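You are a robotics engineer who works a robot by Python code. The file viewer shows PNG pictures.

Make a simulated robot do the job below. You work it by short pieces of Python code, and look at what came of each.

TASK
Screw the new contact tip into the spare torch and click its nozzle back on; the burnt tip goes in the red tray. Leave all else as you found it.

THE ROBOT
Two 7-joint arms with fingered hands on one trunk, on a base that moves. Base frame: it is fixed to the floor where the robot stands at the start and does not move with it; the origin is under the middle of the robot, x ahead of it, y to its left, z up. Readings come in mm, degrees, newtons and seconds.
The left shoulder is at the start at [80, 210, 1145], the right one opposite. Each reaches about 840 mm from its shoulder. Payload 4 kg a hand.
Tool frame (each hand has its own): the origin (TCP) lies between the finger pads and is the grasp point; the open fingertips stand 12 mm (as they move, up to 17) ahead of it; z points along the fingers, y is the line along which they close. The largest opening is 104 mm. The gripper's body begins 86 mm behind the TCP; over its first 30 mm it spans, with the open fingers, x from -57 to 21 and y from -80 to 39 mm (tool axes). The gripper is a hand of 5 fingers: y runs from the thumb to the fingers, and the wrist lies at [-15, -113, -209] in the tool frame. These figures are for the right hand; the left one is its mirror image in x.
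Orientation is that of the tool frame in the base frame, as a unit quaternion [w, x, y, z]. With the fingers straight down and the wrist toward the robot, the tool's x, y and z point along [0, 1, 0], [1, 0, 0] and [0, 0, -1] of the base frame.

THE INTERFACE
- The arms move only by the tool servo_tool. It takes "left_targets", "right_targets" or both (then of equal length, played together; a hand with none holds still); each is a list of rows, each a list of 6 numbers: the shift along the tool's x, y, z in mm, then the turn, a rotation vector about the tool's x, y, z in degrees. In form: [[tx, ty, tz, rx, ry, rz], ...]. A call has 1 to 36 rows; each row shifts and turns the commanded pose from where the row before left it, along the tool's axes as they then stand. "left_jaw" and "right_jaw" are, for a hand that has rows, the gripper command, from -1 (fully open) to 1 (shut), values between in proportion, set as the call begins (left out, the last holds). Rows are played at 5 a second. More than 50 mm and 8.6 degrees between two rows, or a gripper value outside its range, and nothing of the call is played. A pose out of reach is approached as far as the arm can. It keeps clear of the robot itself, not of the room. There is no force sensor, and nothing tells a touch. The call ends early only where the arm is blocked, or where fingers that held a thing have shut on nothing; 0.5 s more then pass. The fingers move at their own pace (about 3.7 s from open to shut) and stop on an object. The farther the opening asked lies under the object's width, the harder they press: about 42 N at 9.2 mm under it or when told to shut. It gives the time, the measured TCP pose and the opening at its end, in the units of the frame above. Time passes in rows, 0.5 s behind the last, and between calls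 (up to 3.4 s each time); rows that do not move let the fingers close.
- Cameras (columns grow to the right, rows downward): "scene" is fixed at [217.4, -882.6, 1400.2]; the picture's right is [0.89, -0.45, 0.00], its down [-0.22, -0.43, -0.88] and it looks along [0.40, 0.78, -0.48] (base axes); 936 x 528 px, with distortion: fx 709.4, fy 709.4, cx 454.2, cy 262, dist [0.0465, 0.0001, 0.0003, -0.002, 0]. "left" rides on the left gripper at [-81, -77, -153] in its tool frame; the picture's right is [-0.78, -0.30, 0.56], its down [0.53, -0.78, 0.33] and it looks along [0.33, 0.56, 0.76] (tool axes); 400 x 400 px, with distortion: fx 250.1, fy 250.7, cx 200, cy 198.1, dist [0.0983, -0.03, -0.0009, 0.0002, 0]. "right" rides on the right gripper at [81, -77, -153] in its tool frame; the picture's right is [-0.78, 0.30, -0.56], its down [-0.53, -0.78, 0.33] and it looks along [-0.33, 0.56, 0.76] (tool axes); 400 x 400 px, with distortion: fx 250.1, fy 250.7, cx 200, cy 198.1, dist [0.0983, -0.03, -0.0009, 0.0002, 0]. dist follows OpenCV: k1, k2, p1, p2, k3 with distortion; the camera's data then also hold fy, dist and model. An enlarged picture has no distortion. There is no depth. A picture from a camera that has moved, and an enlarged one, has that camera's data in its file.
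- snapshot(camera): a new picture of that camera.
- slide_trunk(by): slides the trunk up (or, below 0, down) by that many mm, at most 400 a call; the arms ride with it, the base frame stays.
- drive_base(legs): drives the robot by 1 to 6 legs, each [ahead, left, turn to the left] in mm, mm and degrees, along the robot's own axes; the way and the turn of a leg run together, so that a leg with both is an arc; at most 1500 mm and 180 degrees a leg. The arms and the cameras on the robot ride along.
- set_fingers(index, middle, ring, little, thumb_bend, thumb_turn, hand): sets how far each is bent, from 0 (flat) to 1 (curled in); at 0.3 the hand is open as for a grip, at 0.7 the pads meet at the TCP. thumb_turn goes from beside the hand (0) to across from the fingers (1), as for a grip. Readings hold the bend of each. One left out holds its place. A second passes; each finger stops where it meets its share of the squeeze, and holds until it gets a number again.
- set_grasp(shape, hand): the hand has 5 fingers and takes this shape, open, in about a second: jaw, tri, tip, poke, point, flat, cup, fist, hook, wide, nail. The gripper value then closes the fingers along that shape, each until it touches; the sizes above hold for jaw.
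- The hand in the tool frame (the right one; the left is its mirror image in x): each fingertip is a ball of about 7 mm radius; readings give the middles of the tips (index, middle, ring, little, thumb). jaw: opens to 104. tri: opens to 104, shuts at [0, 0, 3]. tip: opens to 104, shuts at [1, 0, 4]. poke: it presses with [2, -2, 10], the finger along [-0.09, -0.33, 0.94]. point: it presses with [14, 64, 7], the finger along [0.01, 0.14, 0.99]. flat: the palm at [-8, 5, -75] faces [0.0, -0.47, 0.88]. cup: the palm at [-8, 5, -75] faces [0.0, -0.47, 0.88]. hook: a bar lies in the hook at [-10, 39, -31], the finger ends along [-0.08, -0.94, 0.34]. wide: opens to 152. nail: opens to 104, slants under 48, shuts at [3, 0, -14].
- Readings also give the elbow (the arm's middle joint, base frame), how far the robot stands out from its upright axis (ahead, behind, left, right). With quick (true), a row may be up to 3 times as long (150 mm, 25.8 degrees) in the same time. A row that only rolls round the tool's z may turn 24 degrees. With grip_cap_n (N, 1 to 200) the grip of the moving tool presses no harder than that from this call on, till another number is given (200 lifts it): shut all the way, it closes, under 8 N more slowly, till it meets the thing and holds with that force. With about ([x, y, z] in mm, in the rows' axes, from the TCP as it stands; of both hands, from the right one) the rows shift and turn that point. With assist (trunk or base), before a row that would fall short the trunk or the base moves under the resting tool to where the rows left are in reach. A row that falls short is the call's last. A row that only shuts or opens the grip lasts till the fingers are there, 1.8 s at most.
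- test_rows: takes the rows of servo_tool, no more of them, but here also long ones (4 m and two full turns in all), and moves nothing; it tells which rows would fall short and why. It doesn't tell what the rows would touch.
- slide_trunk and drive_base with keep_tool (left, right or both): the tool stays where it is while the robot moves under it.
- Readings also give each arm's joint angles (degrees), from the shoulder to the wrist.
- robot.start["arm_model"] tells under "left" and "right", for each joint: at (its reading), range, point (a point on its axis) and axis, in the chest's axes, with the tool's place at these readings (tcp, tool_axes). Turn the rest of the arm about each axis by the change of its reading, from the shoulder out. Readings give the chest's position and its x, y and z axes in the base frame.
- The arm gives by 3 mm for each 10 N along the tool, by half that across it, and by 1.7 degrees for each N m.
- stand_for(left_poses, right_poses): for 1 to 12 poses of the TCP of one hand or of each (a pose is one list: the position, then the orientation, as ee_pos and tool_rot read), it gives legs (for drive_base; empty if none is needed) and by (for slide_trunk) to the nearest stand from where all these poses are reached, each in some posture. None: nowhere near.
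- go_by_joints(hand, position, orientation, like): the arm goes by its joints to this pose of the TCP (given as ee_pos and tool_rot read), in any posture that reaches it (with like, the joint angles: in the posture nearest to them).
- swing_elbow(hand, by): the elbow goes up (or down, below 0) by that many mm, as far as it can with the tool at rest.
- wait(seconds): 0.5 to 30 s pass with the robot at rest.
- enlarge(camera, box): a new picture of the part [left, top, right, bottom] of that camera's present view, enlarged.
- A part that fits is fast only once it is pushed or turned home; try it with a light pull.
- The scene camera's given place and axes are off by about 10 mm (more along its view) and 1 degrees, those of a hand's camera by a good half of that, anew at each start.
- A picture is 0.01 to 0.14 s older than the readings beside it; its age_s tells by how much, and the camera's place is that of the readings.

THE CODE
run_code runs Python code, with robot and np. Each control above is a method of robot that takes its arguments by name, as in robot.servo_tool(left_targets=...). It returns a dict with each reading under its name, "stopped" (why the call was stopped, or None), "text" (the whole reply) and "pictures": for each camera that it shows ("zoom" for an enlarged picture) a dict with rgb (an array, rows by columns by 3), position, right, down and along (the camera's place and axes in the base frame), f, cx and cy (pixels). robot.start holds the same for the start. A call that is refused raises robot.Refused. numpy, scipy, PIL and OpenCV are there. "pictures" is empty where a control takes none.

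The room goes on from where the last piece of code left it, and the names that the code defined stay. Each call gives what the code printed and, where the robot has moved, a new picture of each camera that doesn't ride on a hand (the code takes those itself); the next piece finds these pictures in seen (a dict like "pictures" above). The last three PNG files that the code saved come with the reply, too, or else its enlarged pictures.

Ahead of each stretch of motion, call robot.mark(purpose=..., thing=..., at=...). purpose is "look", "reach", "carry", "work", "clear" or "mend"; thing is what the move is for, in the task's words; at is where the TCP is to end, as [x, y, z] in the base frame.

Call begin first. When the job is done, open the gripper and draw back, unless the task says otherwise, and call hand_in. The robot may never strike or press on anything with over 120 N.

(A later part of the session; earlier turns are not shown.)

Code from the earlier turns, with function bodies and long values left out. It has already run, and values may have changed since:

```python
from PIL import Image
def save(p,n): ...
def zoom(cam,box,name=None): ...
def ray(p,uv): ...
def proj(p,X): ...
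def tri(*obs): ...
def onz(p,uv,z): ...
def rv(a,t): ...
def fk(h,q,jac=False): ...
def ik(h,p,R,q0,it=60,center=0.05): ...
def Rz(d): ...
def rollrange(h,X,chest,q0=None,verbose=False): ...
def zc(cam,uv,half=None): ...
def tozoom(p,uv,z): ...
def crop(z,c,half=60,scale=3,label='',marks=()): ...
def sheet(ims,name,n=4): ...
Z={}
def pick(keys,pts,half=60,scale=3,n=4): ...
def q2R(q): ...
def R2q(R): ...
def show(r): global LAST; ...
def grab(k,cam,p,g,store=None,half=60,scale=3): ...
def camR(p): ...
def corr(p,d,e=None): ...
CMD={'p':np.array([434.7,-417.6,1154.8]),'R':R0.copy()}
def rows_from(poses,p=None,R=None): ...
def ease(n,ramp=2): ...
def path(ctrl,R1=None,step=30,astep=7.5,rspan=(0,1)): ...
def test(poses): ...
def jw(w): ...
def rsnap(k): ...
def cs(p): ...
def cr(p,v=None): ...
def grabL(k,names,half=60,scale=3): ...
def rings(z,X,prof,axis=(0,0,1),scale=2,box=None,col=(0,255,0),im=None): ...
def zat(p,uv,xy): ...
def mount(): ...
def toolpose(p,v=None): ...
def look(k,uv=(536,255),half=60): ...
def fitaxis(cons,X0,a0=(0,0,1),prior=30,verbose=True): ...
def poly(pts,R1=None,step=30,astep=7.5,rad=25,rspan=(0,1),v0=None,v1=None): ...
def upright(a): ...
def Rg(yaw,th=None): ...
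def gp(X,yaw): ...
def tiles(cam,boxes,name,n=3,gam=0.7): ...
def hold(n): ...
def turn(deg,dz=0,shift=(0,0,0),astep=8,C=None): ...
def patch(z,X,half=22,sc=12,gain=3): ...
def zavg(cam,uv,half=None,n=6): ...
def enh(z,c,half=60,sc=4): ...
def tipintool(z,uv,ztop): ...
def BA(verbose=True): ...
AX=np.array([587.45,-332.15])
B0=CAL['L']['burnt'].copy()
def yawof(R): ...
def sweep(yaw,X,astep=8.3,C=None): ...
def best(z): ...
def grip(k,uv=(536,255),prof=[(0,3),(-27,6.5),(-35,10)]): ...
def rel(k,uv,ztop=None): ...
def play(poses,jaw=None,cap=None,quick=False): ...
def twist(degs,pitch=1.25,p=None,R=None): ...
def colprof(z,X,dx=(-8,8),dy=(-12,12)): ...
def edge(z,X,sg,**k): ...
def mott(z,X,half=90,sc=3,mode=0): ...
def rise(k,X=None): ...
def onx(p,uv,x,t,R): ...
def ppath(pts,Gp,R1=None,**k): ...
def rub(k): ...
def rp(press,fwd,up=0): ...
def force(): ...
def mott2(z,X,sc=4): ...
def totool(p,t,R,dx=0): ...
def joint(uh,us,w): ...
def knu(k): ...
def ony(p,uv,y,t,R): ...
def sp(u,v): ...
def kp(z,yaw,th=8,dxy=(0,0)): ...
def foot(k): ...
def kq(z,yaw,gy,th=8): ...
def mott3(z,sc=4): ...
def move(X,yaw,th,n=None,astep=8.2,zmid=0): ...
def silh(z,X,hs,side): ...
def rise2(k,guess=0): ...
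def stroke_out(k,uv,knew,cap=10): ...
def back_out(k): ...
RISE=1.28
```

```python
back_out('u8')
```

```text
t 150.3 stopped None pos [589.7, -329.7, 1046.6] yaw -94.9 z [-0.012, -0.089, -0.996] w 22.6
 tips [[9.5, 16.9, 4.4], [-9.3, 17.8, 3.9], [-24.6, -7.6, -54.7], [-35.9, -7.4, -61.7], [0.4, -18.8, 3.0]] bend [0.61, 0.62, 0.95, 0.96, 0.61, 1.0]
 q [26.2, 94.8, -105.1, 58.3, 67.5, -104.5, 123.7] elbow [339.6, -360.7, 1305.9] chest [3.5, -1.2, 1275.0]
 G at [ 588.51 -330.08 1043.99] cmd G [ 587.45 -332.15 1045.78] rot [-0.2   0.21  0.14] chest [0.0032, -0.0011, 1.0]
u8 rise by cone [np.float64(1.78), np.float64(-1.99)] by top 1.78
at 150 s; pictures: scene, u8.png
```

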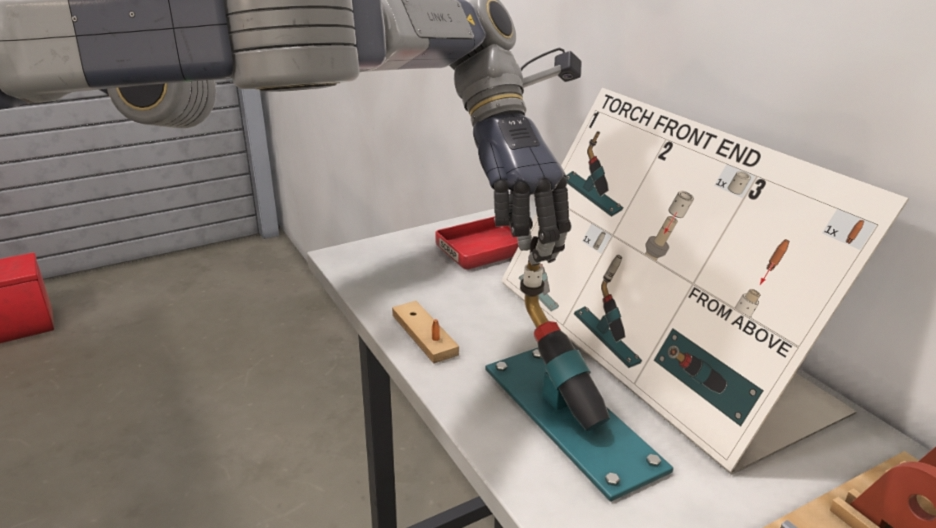

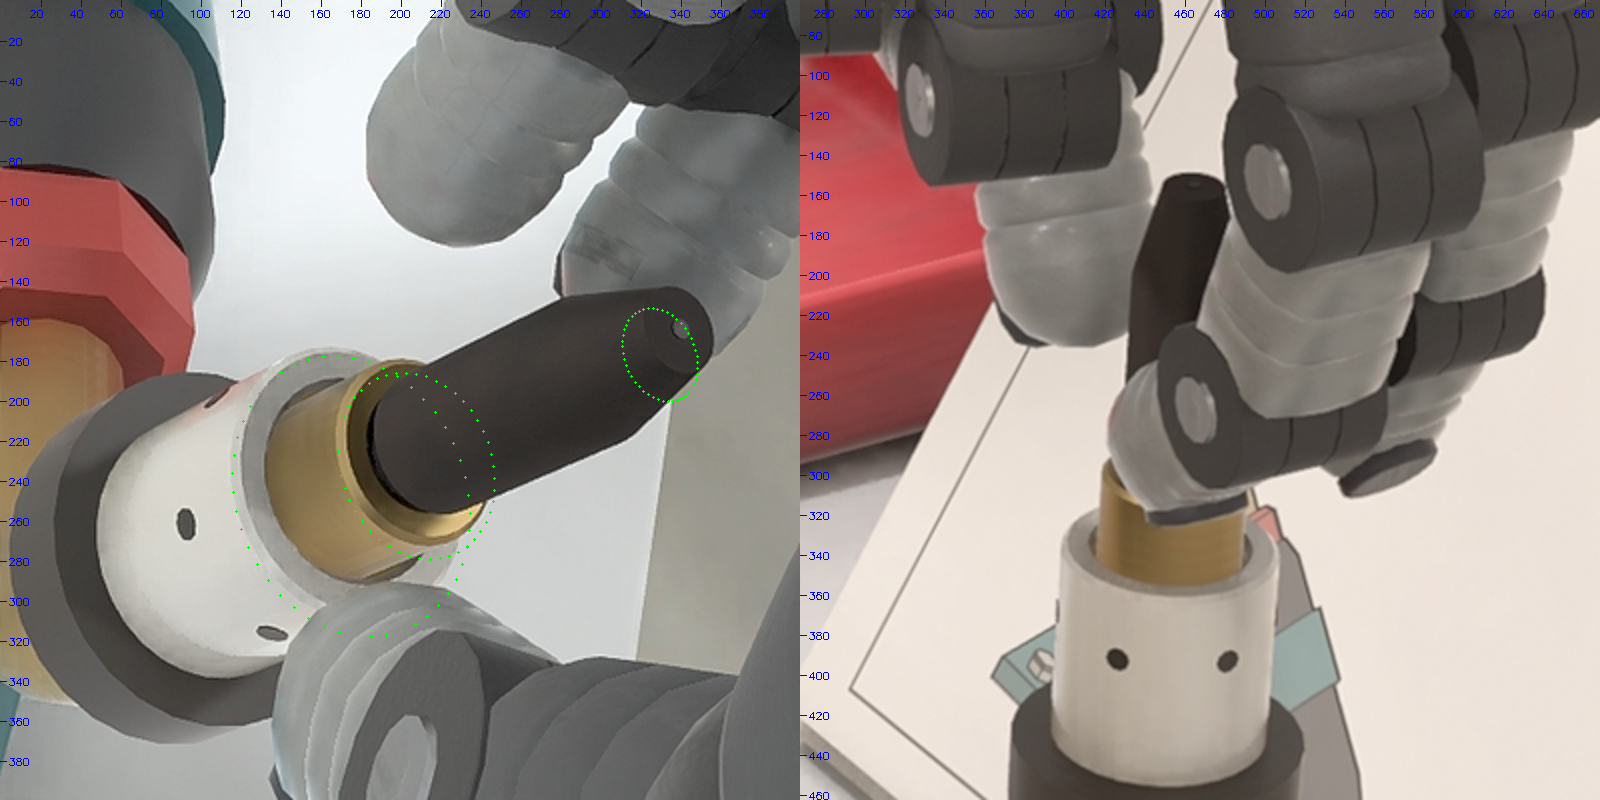

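```python
import inspect
RISE=1.78; stroke_out('u8',(680,331),'u9')
```

```text
tip - G: base [ 0.02 -1.08  0.  ] tool [0.11 1.07 0.1 ]
t 157.2 stopped None pos [589.6, -337.0, 1049.9] yaw 80.0 z [0.019, 0.081, -0.997] w 2.1
 tips [[10.3, 7.6, 3.6], [-9.1, 4.5, 1.9], [-25.5, -4.3, -66.3], [-36.5, -5.8, -69.6], [-2.2, -6.3, 1.1]] bend [0.68, 0.71, 1.0, 1.0, 0.69, 1.0]
 q [44.3, 84.1, -79.1, 35.5, 119.3, -90.6, -89.3] elbow [278.0, -434.6, 1239.1] chest [2.5, -3.0, 1275.0]
 G at [ 590.07 -334.85 1046.88] cmd G [ 587.45 -332.15 1047.78] rot [-0.31 -0.31  0.05] chest [0.0026, -0.002, 1.0]
at 157 s; pictures: scene, u9.png
```

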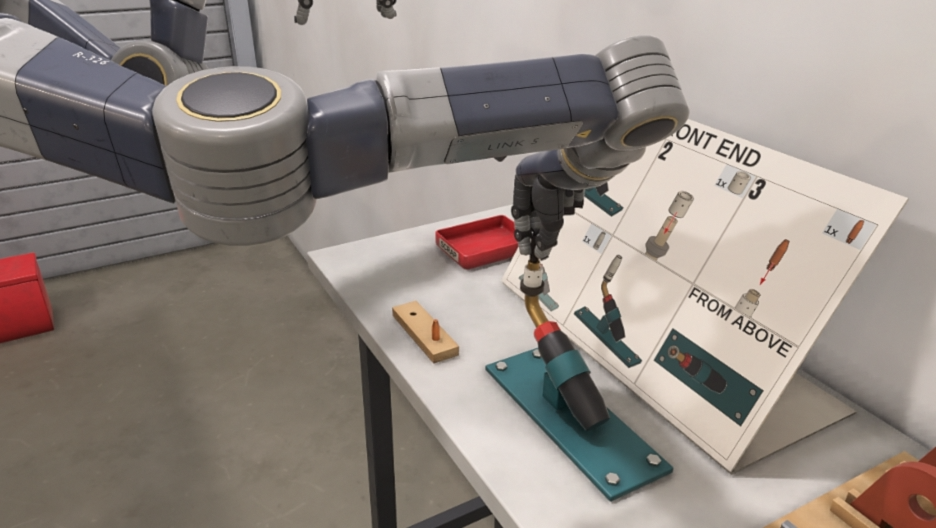

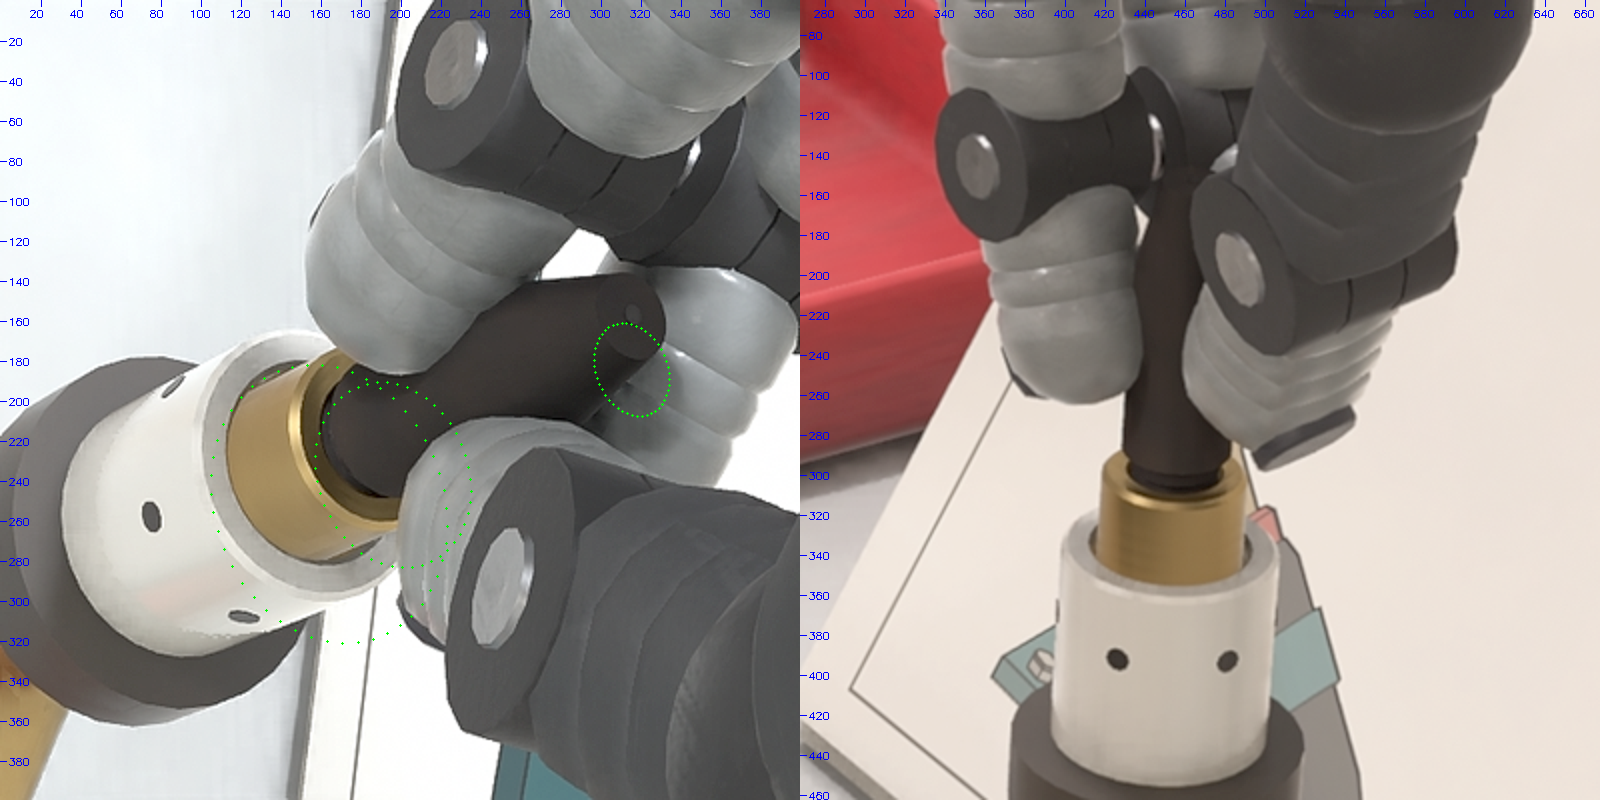

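```python
back_out('u10')
```

```text
t 163.5 stopped None pos [590.6, -331.6, 1048.5] yaw -94.8 z [-0.01, -0.086, -0.996] w 22.1
 tips [[9.4, 19.5, 3.8], [-9.9, 17.8, 4.0], [-24.8, -7.1, -56.6], [-37.3, -7.4, -61.8], [0.0, -18.6, 3.7]] bend [0.61, 0.62, 0.95, 0.96, 0.61, 1.0]
 q [26.5, 94.8, -104.8, 58.2, 67.5, -104.2, 123.3] elbow [335.9, -362.8, 1306.1] chest [3.4, -2.0, 1275.5]
 G at [ 589.63 -332.45 1044.94] cmd G [ 587.45 -332.15 1046.28] rot [0.15 0.08 0.15] chest [0.0032, -0.0012, 1.0]
u10 rise by cone [np.float64(2.42), np.float64(1.56)] by top 2.27
at 164 s; pictures: scene, u10.png
```

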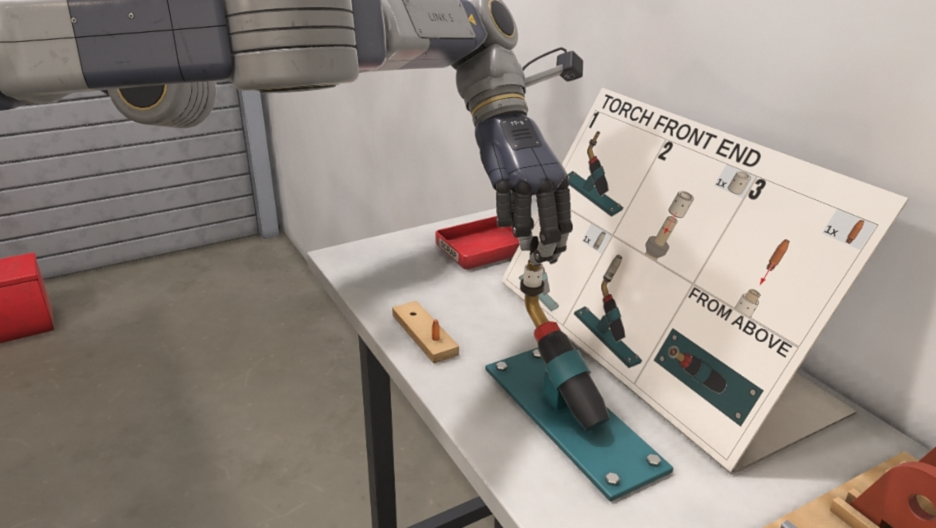

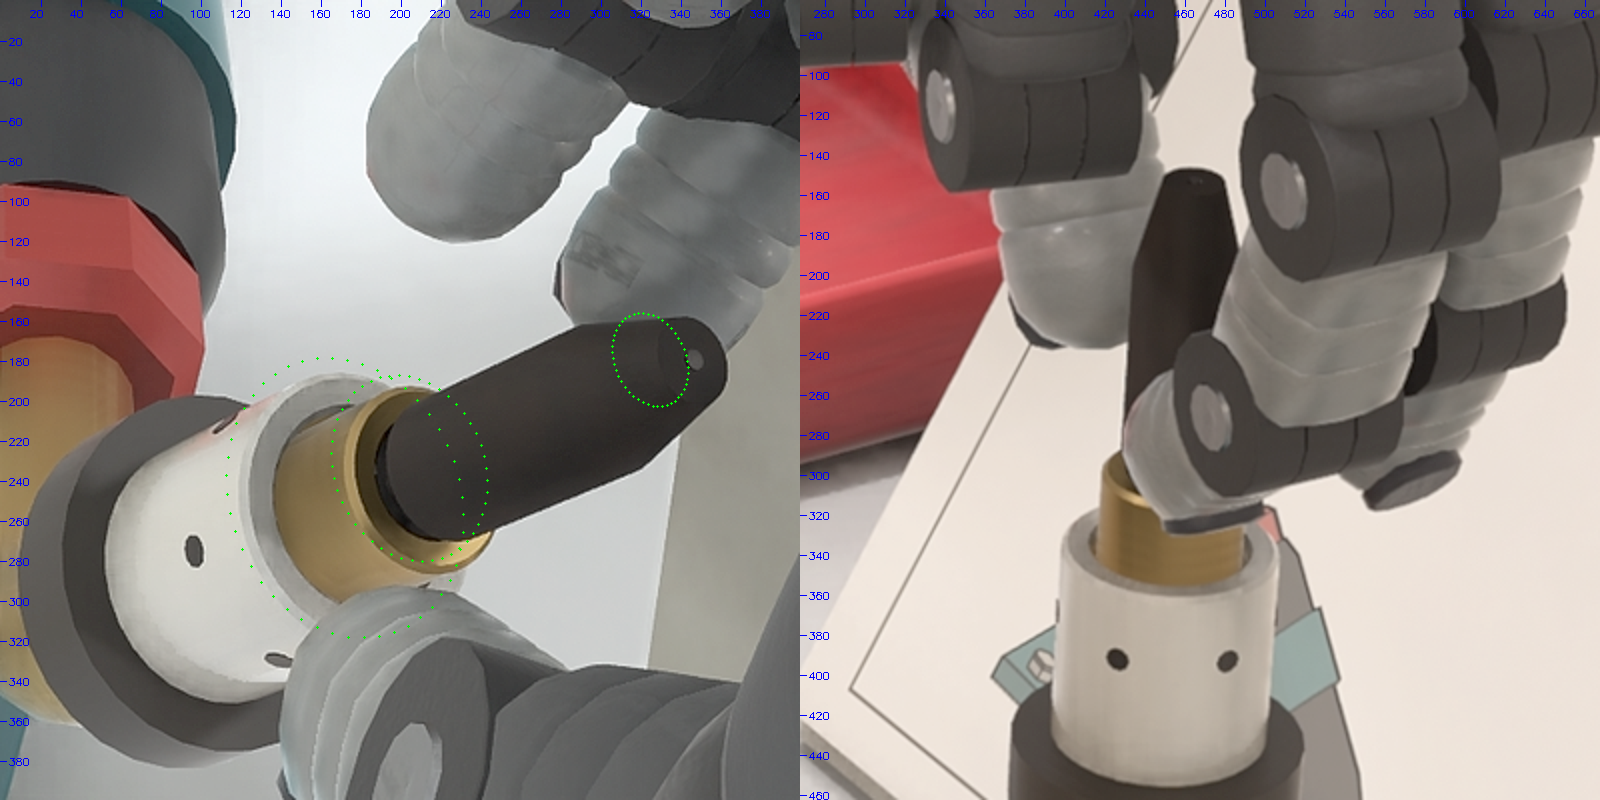

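```python
RISE=2.3; stroke_out('u10',(694,360),'u11')
```

```text
tip - G: base [-1.71 -0.03  0.  ] tool [-1.7   0.17  0.02]
t 169.3 stopped None pos [588.9, -336.6, 1049.6] yaw 80.1 z [0.017, 0.085, -0.996] w 0.7
 tips [[10.5, 6.3, 3.5], [-8.9, 7.0, 2.9], [-24.4, -5.9, -65.3], [-37.3, -5.6, -70.5], [-5.7, -4.4, 0.8]] bend [0.7, 0.7, 1.0, 1.0, 0.69, 1.0]
 q [44.2, 84.3, -79.9, 35.0, 120.4, -90.8, -89.7] elbow [275.8, -432.6, 1239.7] chest [2.0, -2.6, 1273.9]
 G at [ 588.54 -334.06 1047.15] cmd G [ 587.45 -332.15 1048.3 ] rot [-0.01 -0.04  0.16] chest [0.0026, -0.0016, 1.0]
at 169 s; pictures: scene, u11.png
```

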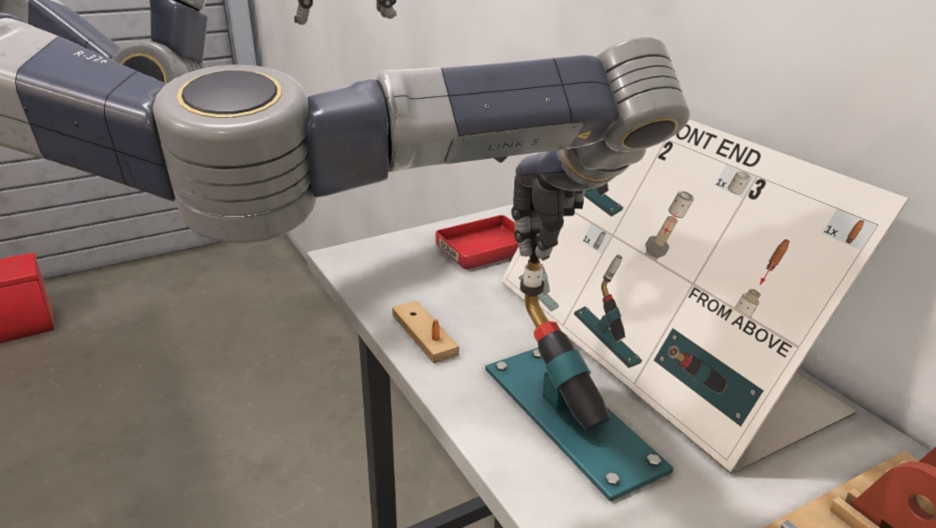

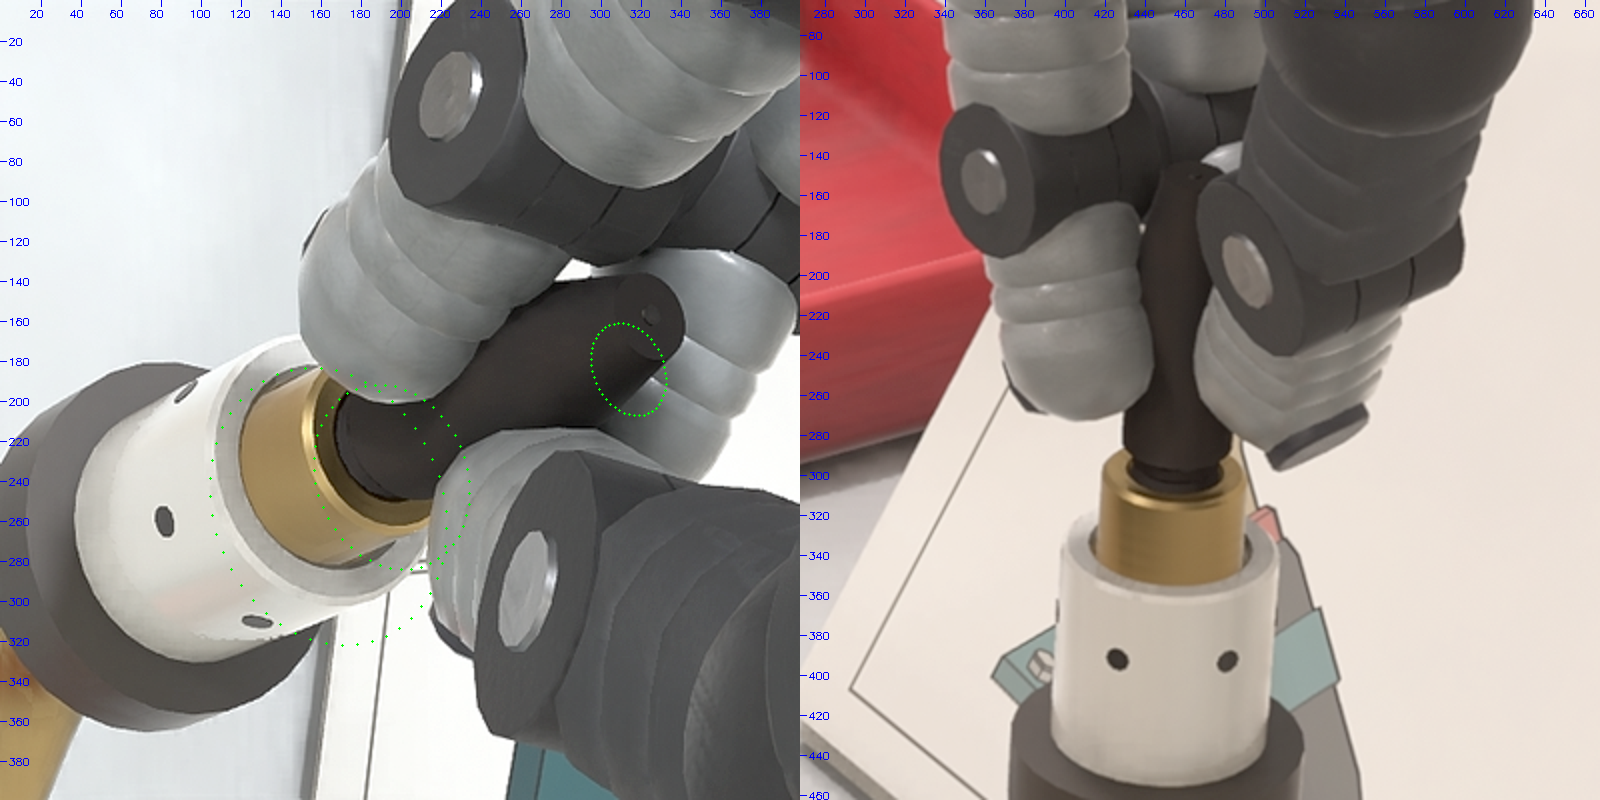

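```python
ims=[(255*(crop(Z['s',k],(460,240),110,4)/255.)**.6).astype(np.uint8)[:,200:700] for k in ['u9','u10','u11']]
Image.fromarray(np.hstack(ims)).save('c.png')
```

```text
at 169 s; pictures: c.png
```

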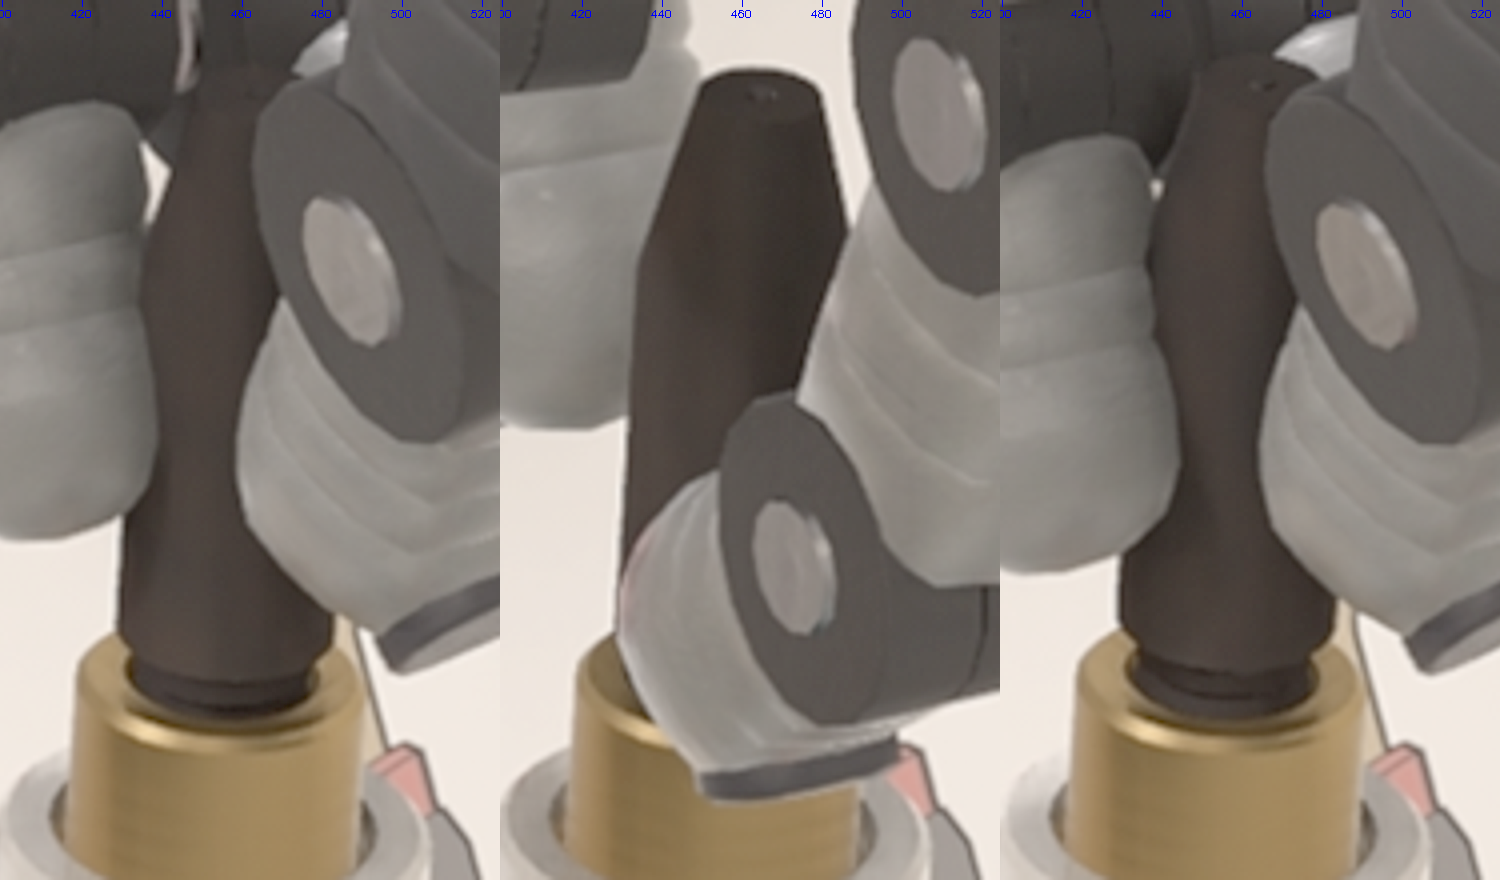

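```python
back_out('u12')
```

```text
t 175.4 stopped None pos [588.6, -328.9, 1048.7] yaw -95.0 z [-0.008, -0.086, -0.996] w 22.3
 tips [[8.8, 19.4, 4.5], [-9.9, 18.7, 3.9], [-24.8, -6.9, -54.8], [-35.7, -7.6, -62.0], [0.2, -19.8, 2.5]] bend [0.61, 0.61, 0.95, 0.96, 0.62, 1.0]
 q [26.7, 94.3, -103.8, 58.7, 66.6, -104.9, 123.7] elbow [336.0, -363.3, 1299.8] chest [3.5, -2.2, 1275.4]
 G at [ 588.05 -330.62 1045.36] cmd G [ 587.45 -332.15 1046.8 ] rot [0.19 0.02 0.  ] chest [0.0032, -0.001, 1.0]
u12 rise by cone [np.float64(2.8), np.float64(0.41)] by top 2.78
at 175 s; pictures: scene, u12.png
```

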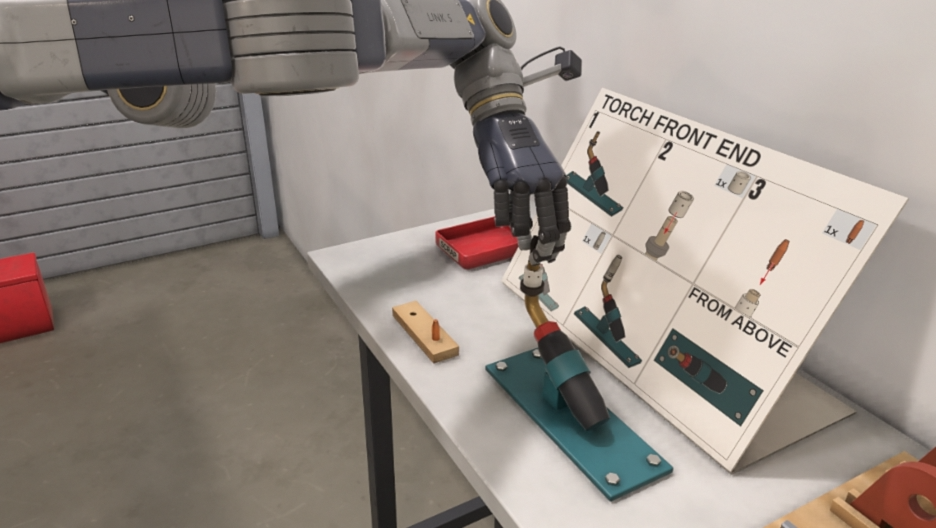

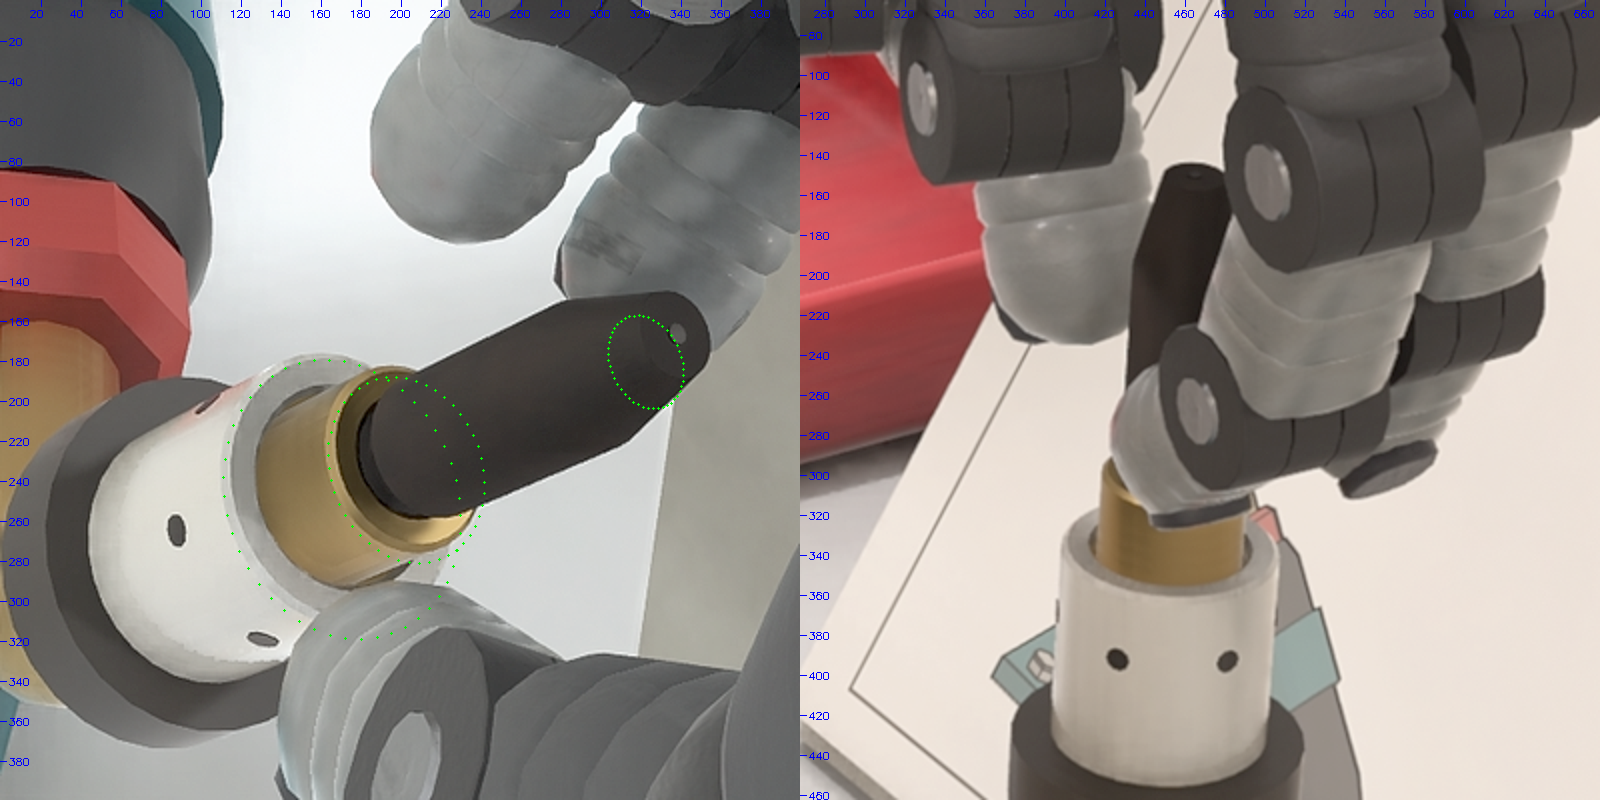

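```python
RISE=2.8; stroke_out('u12',(678,333),'u13')
def cmp(keys,name='c.png'):
    ims=[(255*(crop(Z['s',k],(460,240),110,4)/255.)**.6).astype(np.uint8)[:,200:700] for k in keys]
    Image.fromarray(np.hstack(ims)).save(name)
cmp(['u9','u11','u13'])
```

```text
tip - G: base [-0.14 -1.21  0.  ] tool [-0.04  1.22  0.1 ]
t 182.0 stopped None pos [587.5, -336.4, 1049.7] yaw 79.9 z [0.016, 0.085, -0.996] w 0.3
 tips [[8.9, 7.4, 5.1], [-9.4, 4.1, 3.8], [-25.1, -4.6, -66.3], [-37.4, -4.6, -70.8], [3.5, -6.9, 2.9]] bend [0.67, 0.71, 1.0, 1.0, 0.7, 1.0]
 q [44.6, 84.3, -80.3, 35.6, 120.6, -90.3, -89.3] elbow [276.4, -433.1, 1241.4] chest [3.1, -2.5, 1275.5]
 G at [ 588.   -333.61 1046.  ] cmd G [ 587.45 -332.15 1048.8 ] rot [-0.14 -0.07 -0.1 ] chest [0.0029, -0.0012, 1.0]
at 182 s; pictures: scene, u13.png, c.png
```

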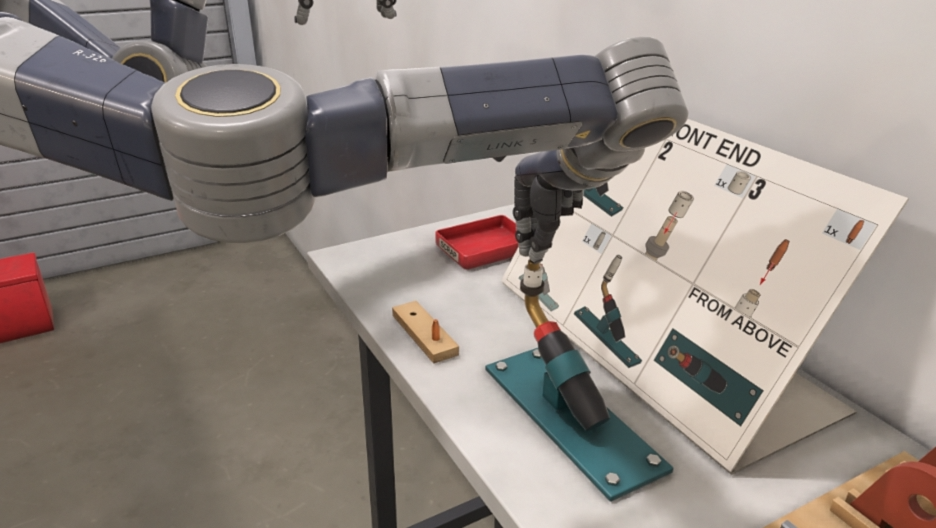

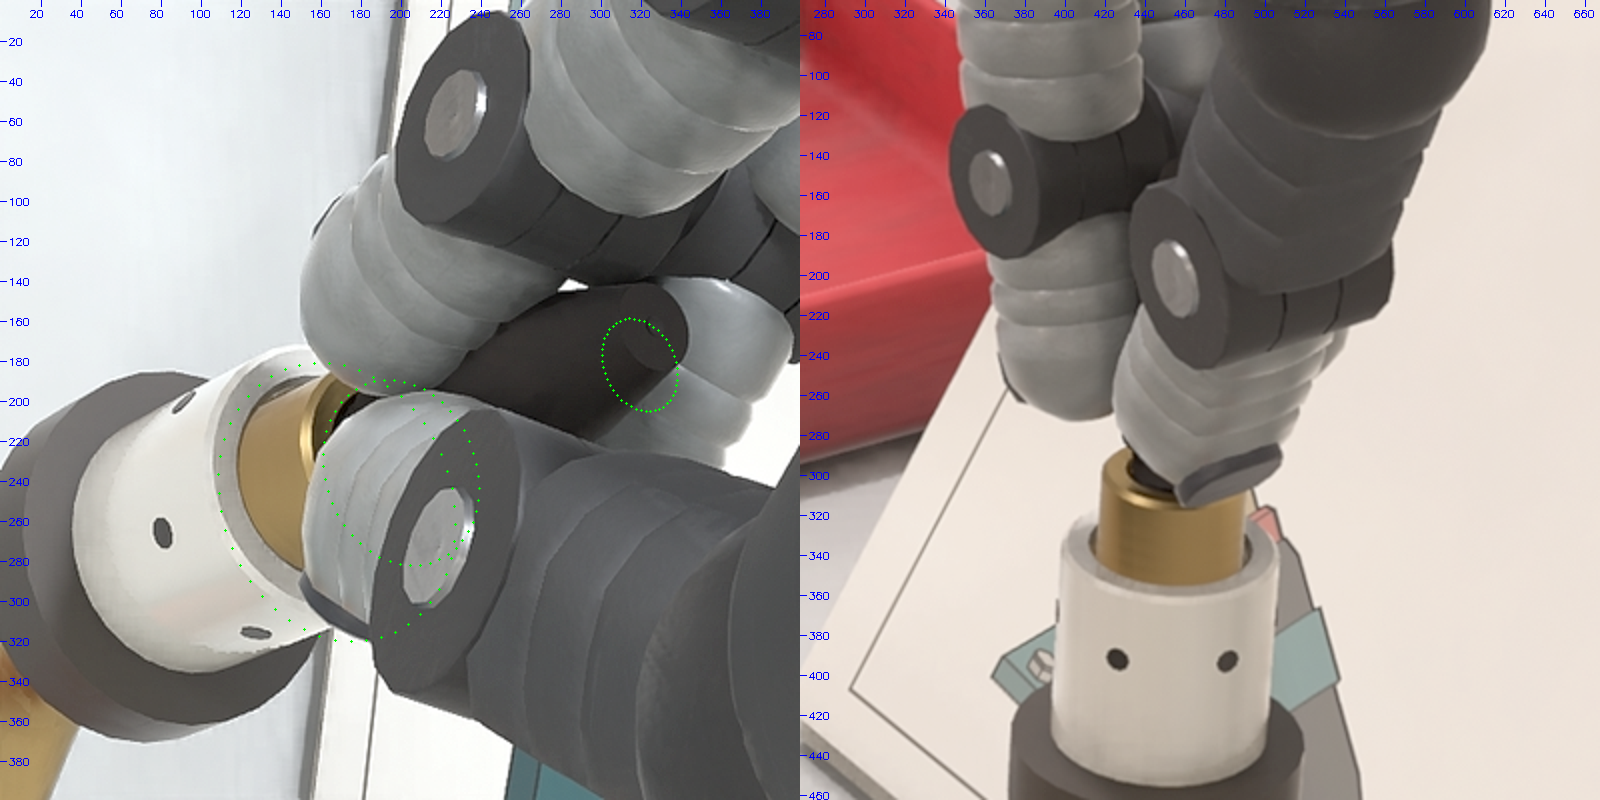

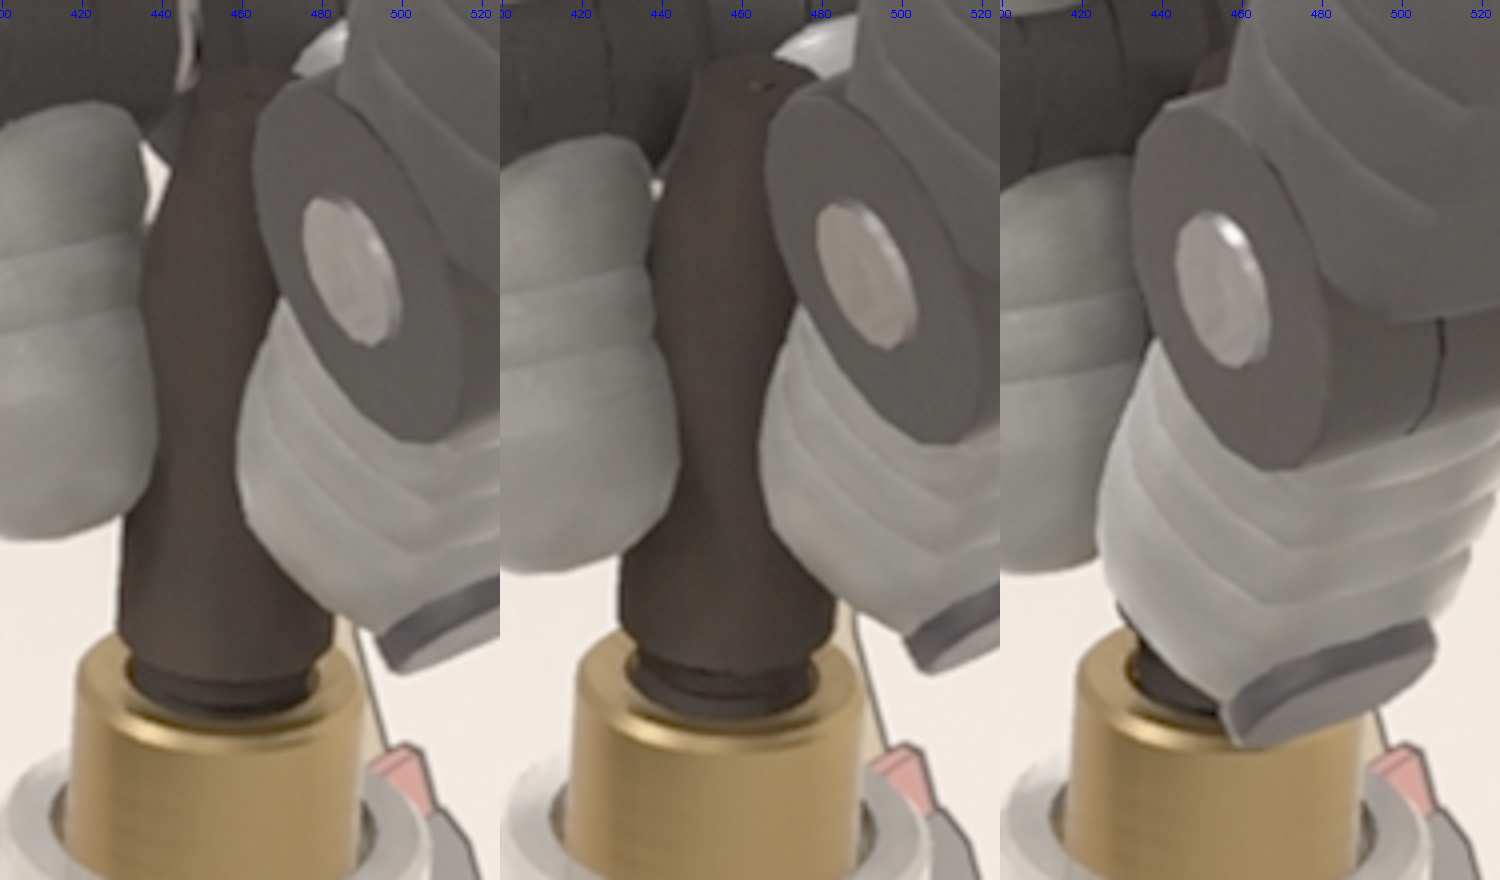

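```python
back_out('u14')
```

```text
t 188.0 stopped None pos [589.2, -330.7, 1048.5] yaw -94.8 z [-0.008, -0.084, -0.996] w 21.3
 tips [[8.4, 18.3, 4.4], [-9.4, 18.1, 4.0], [-25.3, -6.5, -56.3], [-35.9, -9.4, -61.8], [-0.3, -18.8, 3.4]] bend [0.61, 0.61, 0.95, 0.96, 0.61, 1.0]
 q [27.0, 94.2, -103.1, 58.7, 65.9, -105.1, 123.1] elbow [335.4, -364.2, 1300.6] chest [4.5, -0.9, 1274.0]
 G at [ 588.29 -332.54 1046.28] cmd G [ 587.45 -332.15 1047.3 ] rot [ 0.13 -0.05  0.26] chest [0.0034, -0.001, 1.0]
u14 rise by cone [np.float64(3.37), np.float64(2.5)] by top 3.31
at 188 s; pictures: scene, u14.png
```

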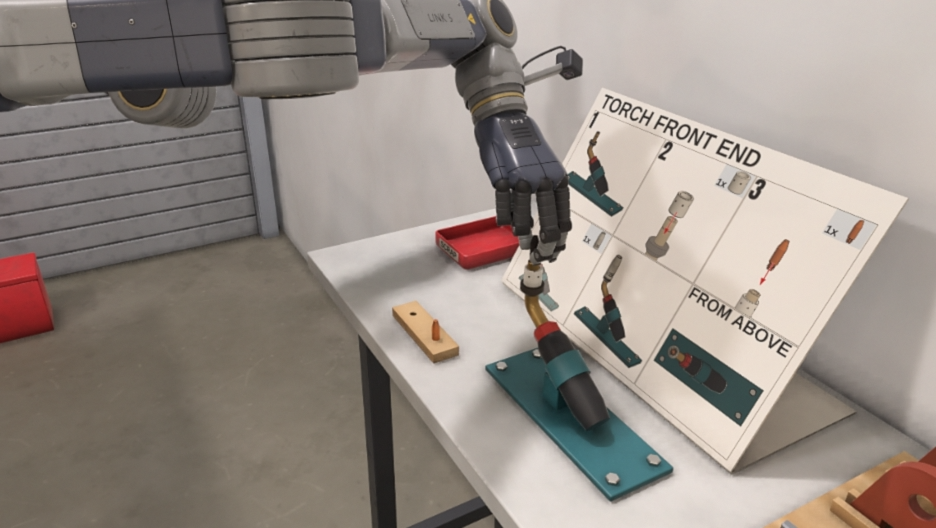

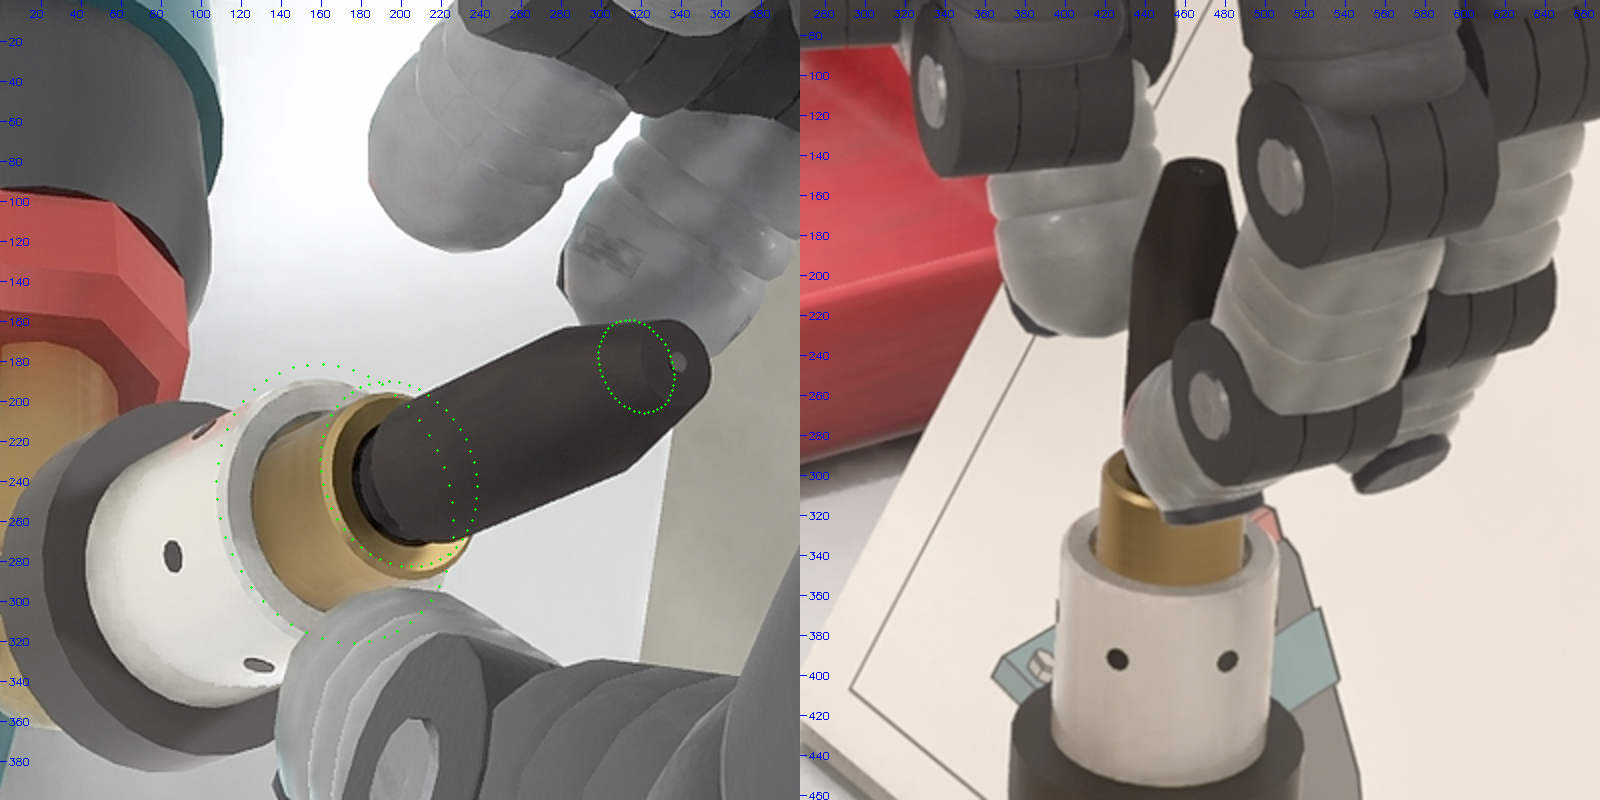

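```python
RISE=3.33; stroke_out('u14',(678,362),'u15');cmp(['u9','u11','u15'])
```

```text
tip - G: base [-0.81  0.39  0.  ] tool [-0.84 -0.32 -0.03]
t 194.6 stopped None pos [587.6, -337.0, 1049.6] yaw 80.4 z [0.017, 0.079, -0.997] w 0.8
 tips [[9.3, 5.2, 3.6], [-9.0, 6.9, 3.8], [-24.8, -5.5, -66.2], [-36.5, -5.3, -70.4], [0.9, -7.7, 2.7]] bend [0.7, 0.69, 1.0, 1.0, 0.69, 1.0]
 q [44.3, 84.6, -80.7, 35.3, 120.8, -90.4, -89.6] elbow [279.1, -431.6, 1242.3] chest [2.4, -2.7, 1274.4]
 G at [ 588.3  -334.22 1046.56] cmd G [ 587.45 -332.15 1049.33] rot [-0.41 -0.14  0.27] chest [0.0021, -0.0014, 1.0]
at 195 s; pictures: scene, u15.png, c.png
```

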